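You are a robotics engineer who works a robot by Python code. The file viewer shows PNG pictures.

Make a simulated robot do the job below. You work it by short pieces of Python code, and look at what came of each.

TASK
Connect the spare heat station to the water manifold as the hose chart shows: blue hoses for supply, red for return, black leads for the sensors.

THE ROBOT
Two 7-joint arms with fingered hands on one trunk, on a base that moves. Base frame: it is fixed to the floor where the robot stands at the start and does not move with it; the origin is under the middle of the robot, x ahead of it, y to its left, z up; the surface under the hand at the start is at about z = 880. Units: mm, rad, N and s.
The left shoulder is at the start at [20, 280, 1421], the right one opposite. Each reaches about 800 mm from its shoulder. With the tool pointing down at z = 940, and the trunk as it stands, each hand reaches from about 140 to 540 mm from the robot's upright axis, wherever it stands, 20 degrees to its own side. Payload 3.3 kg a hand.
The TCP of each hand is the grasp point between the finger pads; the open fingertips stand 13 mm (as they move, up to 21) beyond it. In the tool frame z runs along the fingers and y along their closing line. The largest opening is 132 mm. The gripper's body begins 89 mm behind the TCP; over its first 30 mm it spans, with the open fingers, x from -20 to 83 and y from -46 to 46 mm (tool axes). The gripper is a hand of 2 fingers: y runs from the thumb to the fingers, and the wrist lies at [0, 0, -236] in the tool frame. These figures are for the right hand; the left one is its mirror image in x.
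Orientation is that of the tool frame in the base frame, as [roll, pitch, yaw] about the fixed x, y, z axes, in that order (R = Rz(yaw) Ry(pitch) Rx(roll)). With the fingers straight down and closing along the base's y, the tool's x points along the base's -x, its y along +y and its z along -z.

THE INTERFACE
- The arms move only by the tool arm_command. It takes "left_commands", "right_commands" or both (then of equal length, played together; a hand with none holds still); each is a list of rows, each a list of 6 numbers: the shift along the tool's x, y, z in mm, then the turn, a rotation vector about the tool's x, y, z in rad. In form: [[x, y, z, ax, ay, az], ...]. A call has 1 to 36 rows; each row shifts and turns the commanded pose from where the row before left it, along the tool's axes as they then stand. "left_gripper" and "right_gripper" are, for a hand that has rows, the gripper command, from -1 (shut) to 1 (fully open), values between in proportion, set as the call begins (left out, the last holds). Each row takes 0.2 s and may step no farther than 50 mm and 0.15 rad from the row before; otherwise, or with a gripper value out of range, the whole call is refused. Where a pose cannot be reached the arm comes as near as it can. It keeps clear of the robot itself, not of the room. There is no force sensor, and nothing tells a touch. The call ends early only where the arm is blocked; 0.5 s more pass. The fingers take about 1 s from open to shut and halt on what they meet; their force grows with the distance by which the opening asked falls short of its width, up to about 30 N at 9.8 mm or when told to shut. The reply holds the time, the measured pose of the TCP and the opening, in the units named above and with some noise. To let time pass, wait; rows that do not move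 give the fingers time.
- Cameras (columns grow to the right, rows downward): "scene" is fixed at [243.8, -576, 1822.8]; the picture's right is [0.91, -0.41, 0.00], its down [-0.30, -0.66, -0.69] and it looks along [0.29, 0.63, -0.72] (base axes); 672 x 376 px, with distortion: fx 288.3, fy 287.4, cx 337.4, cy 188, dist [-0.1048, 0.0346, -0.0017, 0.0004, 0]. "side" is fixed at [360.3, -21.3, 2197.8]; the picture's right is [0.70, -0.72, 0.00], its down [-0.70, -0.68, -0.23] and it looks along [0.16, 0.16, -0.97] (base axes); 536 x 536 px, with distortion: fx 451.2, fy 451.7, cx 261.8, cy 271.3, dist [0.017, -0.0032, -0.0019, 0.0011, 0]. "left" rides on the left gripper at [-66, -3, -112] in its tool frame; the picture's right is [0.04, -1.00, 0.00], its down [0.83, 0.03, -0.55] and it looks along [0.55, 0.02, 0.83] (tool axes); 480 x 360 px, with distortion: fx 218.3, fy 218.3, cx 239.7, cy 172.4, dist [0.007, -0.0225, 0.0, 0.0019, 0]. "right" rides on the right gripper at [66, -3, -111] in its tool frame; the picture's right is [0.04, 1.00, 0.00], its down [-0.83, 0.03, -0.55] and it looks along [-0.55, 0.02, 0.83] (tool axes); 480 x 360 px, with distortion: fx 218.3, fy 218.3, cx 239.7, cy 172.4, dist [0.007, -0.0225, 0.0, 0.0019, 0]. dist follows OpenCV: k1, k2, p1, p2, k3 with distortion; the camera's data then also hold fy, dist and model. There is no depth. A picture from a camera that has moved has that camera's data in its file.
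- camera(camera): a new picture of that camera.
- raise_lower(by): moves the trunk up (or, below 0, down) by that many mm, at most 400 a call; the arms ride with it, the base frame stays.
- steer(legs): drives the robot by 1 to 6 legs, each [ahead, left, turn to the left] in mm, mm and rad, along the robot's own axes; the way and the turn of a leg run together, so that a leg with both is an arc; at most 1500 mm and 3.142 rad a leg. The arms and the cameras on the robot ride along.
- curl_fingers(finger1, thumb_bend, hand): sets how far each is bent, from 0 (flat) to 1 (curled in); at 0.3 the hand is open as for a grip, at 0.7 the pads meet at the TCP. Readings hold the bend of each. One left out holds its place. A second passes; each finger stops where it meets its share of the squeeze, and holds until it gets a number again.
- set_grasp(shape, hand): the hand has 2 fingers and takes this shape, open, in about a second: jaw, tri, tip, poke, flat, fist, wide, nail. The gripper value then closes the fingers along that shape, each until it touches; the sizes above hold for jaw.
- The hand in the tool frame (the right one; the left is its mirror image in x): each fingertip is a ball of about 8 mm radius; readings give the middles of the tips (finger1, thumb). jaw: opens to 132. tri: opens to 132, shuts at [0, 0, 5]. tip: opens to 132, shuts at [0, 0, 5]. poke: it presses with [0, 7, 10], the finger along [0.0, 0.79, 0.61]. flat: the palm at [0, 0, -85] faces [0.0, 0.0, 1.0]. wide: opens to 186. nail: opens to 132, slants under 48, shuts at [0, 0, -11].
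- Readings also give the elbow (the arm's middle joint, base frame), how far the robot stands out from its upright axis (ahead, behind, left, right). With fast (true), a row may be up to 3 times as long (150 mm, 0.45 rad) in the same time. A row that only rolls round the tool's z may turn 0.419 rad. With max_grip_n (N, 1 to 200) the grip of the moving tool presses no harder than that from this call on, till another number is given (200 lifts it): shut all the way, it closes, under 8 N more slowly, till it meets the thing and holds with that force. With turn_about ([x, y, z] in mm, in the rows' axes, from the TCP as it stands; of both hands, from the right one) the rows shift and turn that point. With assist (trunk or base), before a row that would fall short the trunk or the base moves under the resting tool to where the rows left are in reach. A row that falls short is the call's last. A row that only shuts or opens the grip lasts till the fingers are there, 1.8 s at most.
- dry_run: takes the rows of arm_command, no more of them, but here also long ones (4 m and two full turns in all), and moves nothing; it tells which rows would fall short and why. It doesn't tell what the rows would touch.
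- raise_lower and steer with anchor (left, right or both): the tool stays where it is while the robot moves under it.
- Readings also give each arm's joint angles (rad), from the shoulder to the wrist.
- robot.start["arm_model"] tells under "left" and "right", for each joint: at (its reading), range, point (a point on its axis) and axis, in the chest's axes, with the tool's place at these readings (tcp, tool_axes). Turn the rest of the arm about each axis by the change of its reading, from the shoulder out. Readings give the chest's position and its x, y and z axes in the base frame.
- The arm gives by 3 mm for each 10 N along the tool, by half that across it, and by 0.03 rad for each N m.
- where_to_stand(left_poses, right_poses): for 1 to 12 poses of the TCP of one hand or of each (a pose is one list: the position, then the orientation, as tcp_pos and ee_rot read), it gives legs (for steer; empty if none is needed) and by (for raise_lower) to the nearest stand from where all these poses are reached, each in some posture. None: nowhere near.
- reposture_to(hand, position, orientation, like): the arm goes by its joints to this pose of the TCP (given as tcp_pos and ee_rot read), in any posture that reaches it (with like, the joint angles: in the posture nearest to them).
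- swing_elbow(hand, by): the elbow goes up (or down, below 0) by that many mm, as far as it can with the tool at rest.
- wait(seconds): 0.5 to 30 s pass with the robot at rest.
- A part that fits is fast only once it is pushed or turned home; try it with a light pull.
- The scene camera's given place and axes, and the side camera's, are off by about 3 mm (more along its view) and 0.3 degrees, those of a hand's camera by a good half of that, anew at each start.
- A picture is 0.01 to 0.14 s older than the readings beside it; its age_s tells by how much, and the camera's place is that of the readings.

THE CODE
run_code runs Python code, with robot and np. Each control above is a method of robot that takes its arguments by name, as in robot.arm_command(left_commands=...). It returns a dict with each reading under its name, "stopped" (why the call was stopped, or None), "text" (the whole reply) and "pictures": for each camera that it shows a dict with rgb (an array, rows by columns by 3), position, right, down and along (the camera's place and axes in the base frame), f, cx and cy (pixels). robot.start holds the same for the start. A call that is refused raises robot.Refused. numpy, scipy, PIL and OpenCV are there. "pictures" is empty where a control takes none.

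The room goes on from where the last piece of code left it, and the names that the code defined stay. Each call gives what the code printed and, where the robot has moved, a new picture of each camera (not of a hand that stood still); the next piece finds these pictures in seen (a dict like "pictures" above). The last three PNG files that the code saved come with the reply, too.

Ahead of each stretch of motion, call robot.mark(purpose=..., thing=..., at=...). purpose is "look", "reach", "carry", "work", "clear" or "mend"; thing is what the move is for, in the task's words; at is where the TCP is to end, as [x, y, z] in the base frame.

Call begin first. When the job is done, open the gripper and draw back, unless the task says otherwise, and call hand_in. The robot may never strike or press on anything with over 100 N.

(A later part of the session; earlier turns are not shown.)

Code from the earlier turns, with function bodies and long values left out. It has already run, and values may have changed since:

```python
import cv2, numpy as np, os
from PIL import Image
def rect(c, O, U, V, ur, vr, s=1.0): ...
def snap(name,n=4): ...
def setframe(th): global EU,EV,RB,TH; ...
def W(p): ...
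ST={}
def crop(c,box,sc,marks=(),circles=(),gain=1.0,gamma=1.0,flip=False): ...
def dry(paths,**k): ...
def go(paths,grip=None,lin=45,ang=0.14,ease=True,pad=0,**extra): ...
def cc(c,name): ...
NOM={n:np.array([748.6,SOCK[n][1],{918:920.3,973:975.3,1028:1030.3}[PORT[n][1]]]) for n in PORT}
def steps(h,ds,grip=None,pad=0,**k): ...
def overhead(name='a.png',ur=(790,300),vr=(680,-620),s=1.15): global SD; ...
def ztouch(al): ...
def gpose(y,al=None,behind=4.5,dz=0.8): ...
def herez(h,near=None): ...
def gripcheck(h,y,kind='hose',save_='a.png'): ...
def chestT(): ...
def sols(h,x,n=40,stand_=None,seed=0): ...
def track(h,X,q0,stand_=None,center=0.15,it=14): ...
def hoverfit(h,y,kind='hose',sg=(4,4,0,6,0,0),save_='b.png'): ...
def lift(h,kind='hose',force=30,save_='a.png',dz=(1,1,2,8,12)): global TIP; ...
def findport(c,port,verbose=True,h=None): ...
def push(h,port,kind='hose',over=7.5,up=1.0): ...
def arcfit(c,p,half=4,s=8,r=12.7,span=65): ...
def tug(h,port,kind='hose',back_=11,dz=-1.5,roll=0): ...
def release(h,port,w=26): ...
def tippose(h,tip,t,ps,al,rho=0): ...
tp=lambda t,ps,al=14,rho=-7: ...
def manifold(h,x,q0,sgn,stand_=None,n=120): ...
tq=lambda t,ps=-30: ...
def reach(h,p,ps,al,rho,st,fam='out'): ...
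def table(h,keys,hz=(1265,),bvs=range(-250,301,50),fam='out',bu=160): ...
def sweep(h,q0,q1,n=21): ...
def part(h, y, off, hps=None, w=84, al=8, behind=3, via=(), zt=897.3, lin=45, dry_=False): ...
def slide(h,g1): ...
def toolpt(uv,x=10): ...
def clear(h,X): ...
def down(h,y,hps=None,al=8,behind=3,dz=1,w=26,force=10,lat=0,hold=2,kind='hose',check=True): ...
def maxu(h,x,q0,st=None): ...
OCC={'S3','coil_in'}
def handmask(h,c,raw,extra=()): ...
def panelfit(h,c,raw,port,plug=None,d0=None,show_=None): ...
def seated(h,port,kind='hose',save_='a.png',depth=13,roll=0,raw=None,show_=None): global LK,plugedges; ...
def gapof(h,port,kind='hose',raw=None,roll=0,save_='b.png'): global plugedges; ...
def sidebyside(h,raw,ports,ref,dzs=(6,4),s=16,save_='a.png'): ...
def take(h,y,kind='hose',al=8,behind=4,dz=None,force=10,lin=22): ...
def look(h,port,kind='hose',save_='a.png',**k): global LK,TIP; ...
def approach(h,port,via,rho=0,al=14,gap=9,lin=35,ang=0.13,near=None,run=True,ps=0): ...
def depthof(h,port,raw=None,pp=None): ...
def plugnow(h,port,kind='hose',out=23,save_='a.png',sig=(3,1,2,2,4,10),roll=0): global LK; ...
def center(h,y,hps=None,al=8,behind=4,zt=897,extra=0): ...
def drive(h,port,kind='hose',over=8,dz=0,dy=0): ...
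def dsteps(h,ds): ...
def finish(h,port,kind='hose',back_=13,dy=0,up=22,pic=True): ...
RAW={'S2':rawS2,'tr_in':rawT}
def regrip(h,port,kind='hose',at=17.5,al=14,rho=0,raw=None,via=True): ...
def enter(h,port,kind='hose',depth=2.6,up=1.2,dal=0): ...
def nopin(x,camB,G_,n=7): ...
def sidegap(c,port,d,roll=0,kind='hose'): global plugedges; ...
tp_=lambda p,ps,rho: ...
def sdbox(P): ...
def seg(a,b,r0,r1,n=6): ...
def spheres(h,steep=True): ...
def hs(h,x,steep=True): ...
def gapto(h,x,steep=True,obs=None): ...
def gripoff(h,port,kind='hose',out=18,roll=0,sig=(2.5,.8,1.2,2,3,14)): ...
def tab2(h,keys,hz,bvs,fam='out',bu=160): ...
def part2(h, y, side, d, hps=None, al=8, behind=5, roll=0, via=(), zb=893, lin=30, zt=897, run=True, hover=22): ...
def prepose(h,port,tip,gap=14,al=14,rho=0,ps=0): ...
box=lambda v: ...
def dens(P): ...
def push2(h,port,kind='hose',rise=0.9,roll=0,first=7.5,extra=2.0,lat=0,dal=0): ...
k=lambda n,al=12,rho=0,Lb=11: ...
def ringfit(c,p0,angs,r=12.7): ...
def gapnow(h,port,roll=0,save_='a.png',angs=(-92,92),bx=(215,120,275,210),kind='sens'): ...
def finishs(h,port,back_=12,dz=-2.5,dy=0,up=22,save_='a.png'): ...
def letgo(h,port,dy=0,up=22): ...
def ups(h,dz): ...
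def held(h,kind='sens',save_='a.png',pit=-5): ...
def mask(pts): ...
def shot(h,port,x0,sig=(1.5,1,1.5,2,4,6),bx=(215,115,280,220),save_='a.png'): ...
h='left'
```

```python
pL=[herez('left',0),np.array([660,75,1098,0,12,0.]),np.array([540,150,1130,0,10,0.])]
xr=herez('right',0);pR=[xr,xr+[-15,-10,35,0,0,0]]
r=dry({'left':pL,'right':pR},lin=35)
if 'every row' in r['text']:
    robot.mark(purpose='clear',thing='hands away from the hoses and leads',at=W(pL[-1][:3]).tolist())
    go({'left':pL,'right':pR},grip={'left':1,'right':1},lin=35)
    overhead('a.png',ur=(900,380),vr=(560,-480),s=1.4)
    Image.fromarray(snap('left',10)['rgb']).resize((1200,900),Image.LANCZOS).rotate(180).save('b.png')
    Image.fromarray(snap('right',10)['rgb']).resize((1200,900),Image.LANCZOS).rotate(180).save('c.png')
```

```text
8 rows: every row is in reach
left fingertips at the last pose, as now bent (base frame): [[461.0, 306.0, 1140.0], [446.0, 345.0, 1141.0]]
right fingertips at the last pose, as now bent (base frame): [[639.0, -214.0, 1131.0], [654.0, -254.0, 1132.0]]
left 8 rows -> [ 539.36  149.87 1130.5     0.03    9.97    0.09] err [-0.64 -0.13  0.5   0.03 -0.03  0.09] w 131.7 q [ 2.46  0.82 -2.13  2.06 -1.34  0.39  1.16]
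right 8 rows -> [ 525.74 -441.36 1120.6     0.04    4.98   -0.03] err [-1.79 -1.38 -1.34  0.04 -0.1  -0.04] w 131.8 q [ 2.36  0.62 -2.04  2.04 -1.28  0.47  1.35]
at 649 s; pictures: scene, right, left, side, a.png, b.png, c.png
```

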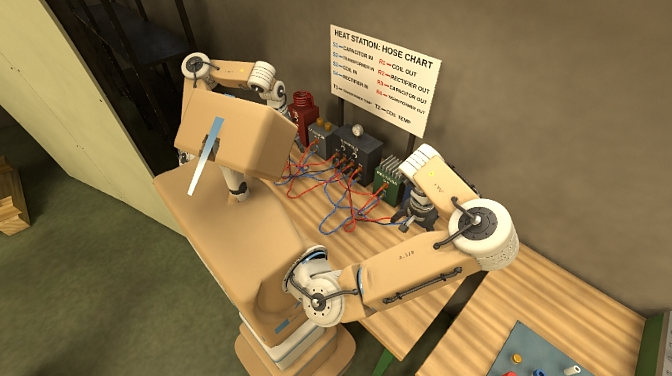

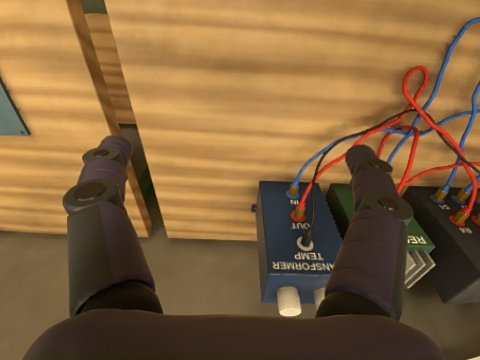

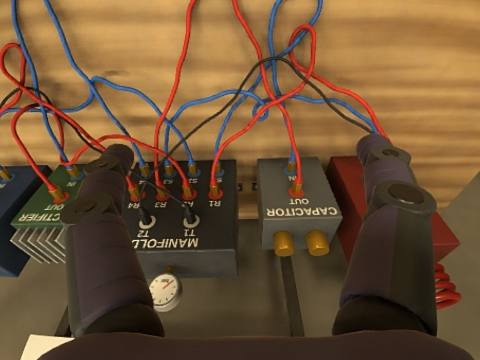

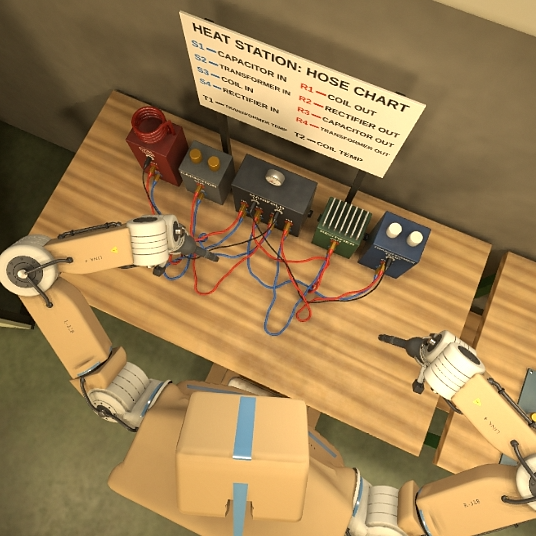

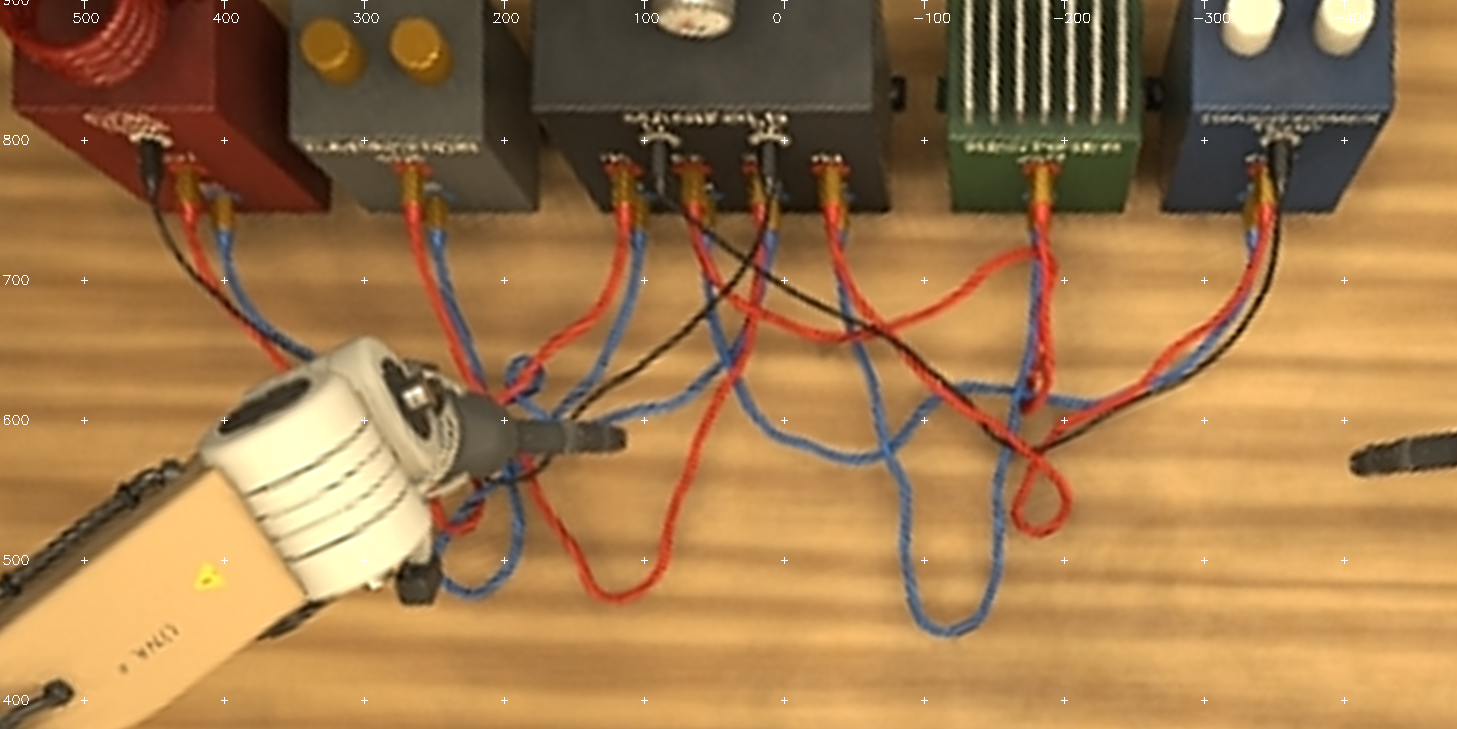

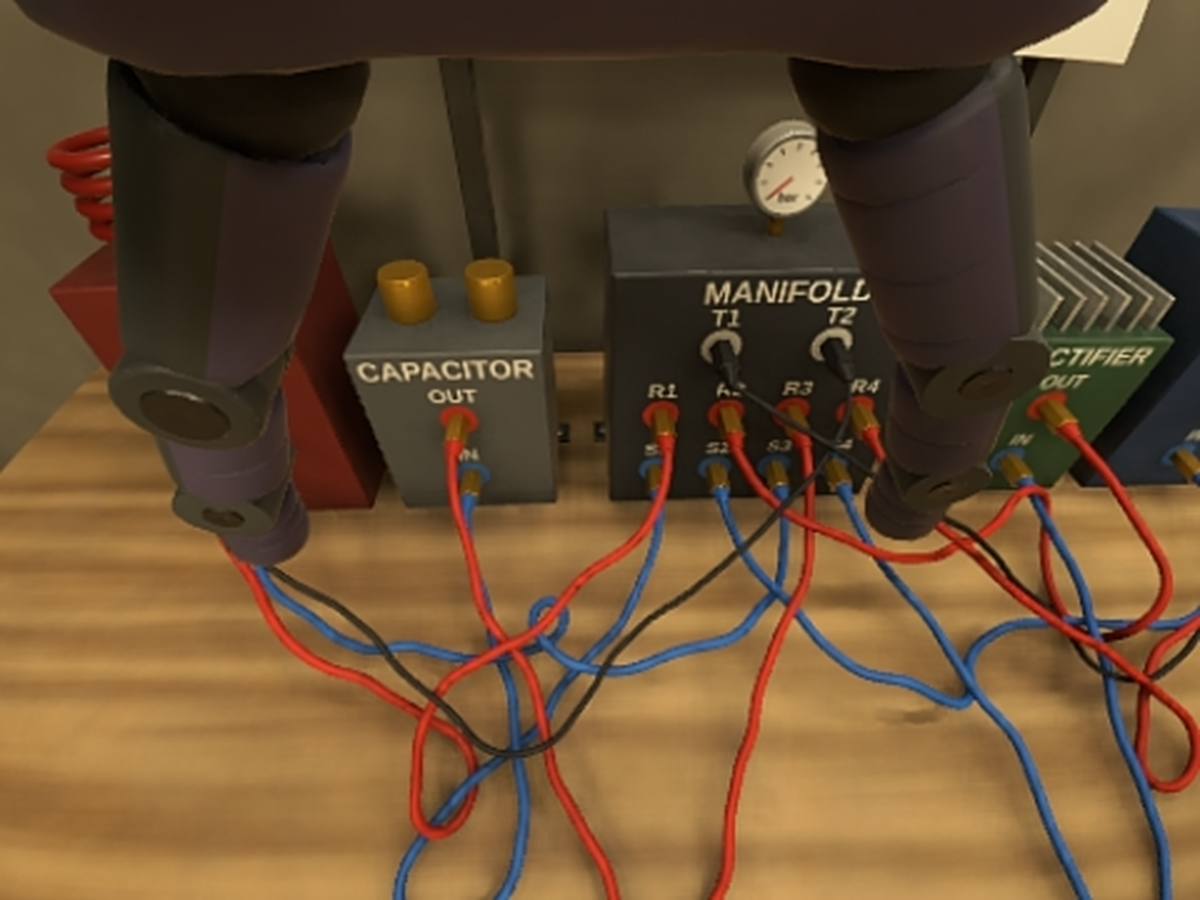

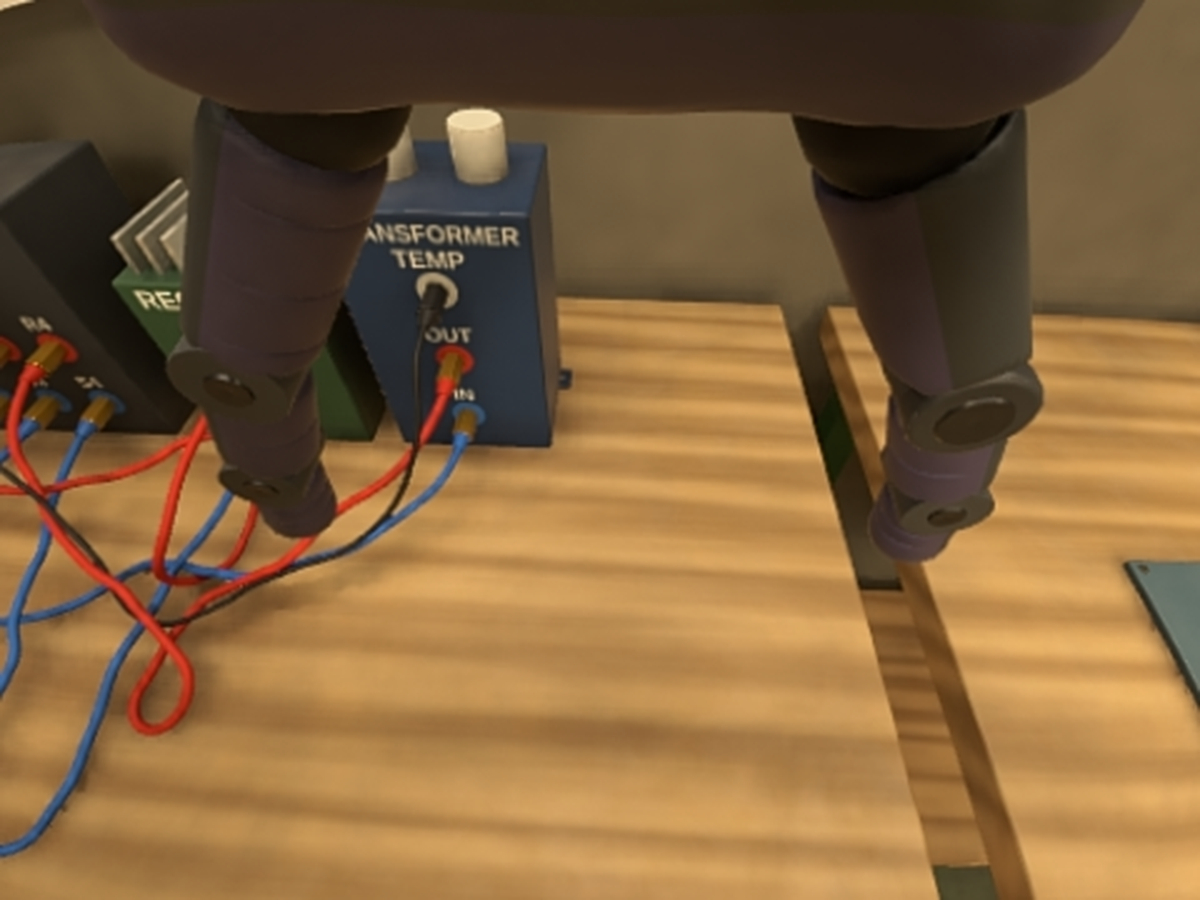

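```python
SD=cc(snap('side',30),'side')
Image.fromarray(crop(SD,(170,5,435,180),5)).save('a.png')
tiles=[]
for n in NOM:
    kind='sens' if n in('T1','T2','coil_t','tr_t') else 'hose'
    p=NOM[n];im=rect(SD,[0,0,p[2]],EV,EU,(p[1]+18,p[1]-18),(p[0]+14,p[0]-52),4.0).copy()
    for du in(0,24): cv2.line(im,(0,int((14+du)*4)),(18,int((14+du)*4)),(0,255,0),1);cv2.line(im,(im.shape[1]-18,int((14+du)*4)),(im.shape[1],int((14+du)*4)),(0,255,0),1)
    cv2.putText(im,n,(2,14),0,0.5,(255,255,255),1);tiles.append(im[:264,:144])
Image.fromarray(np.vstack([np.hstack(tiles[:10]),np.hstack(tiles[10:20])])).save('b.png');print(list(NOM),sorted(OCC),len(OCC))
```

```text
['S1', 'S2', 'S3', 'S4', 'R1', 'R2', 'R3', 'R4', 'T1', 'T2', 'coil_in', 'coil_out', 'coil_t', 'cap_in', 'cap_out', 'rect_in', 'rect_out', 'tr_in', 'tr_out', 'tr_t'] ['R1', 'R2', 'R3', 'R4', 'S1', 'S2', 'S3', 'S4', 'T1', 'T2', 'cap_in', 'cap_out', 'coil_in', 'coil_out', 'coil_t', 'rect_in', 'rect_out', 'tr_in', 'tr_out', 'tr_t'] 20
at 649 s; pictures: a.png, b.png
```

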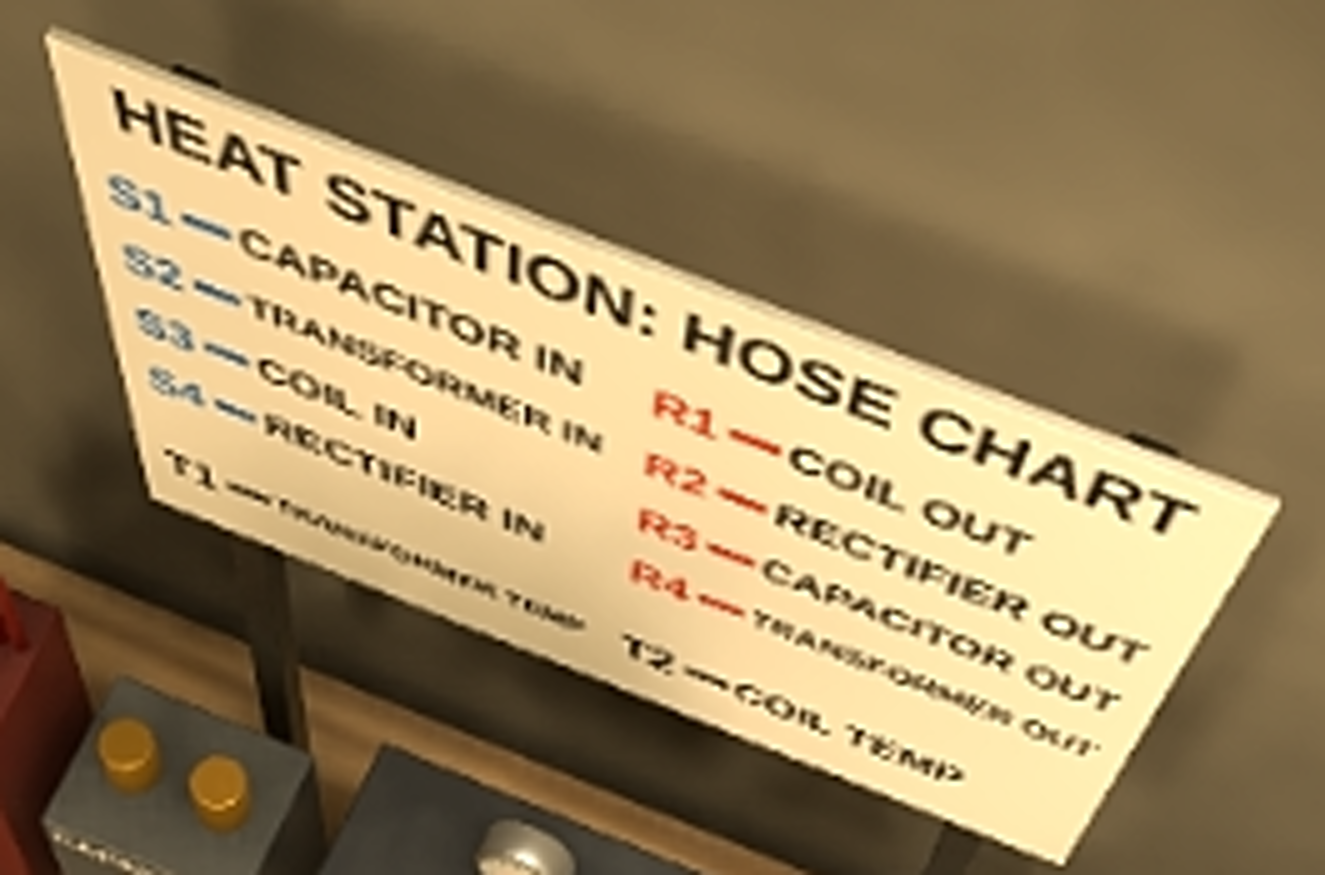

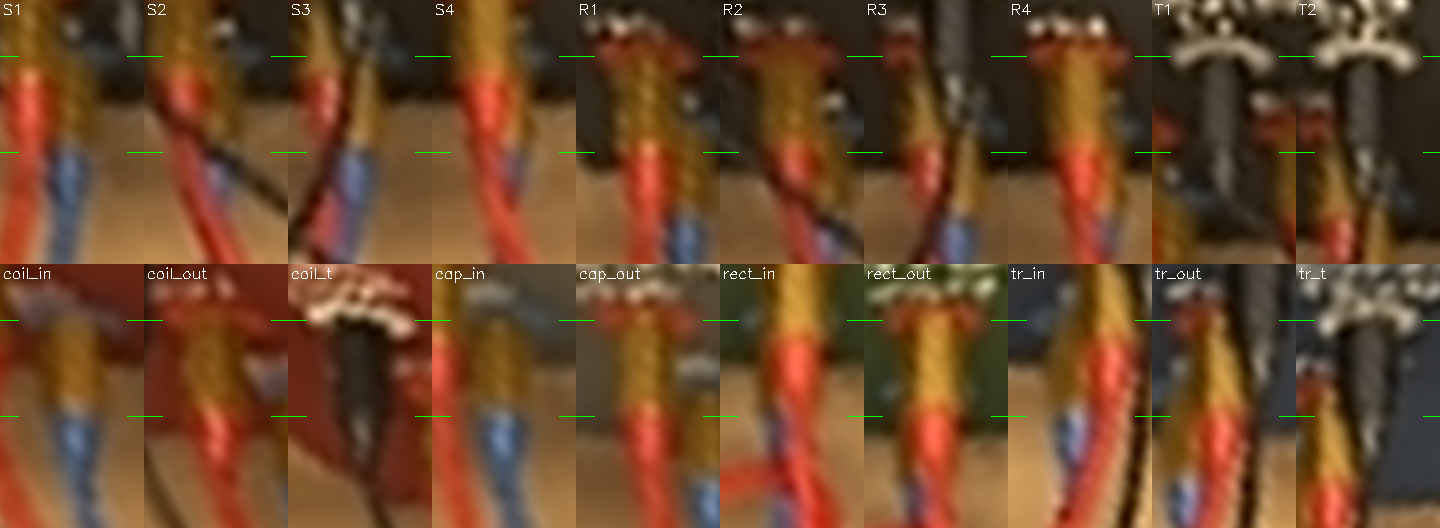

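Request:
hand_in()

```text
Handed in.
```

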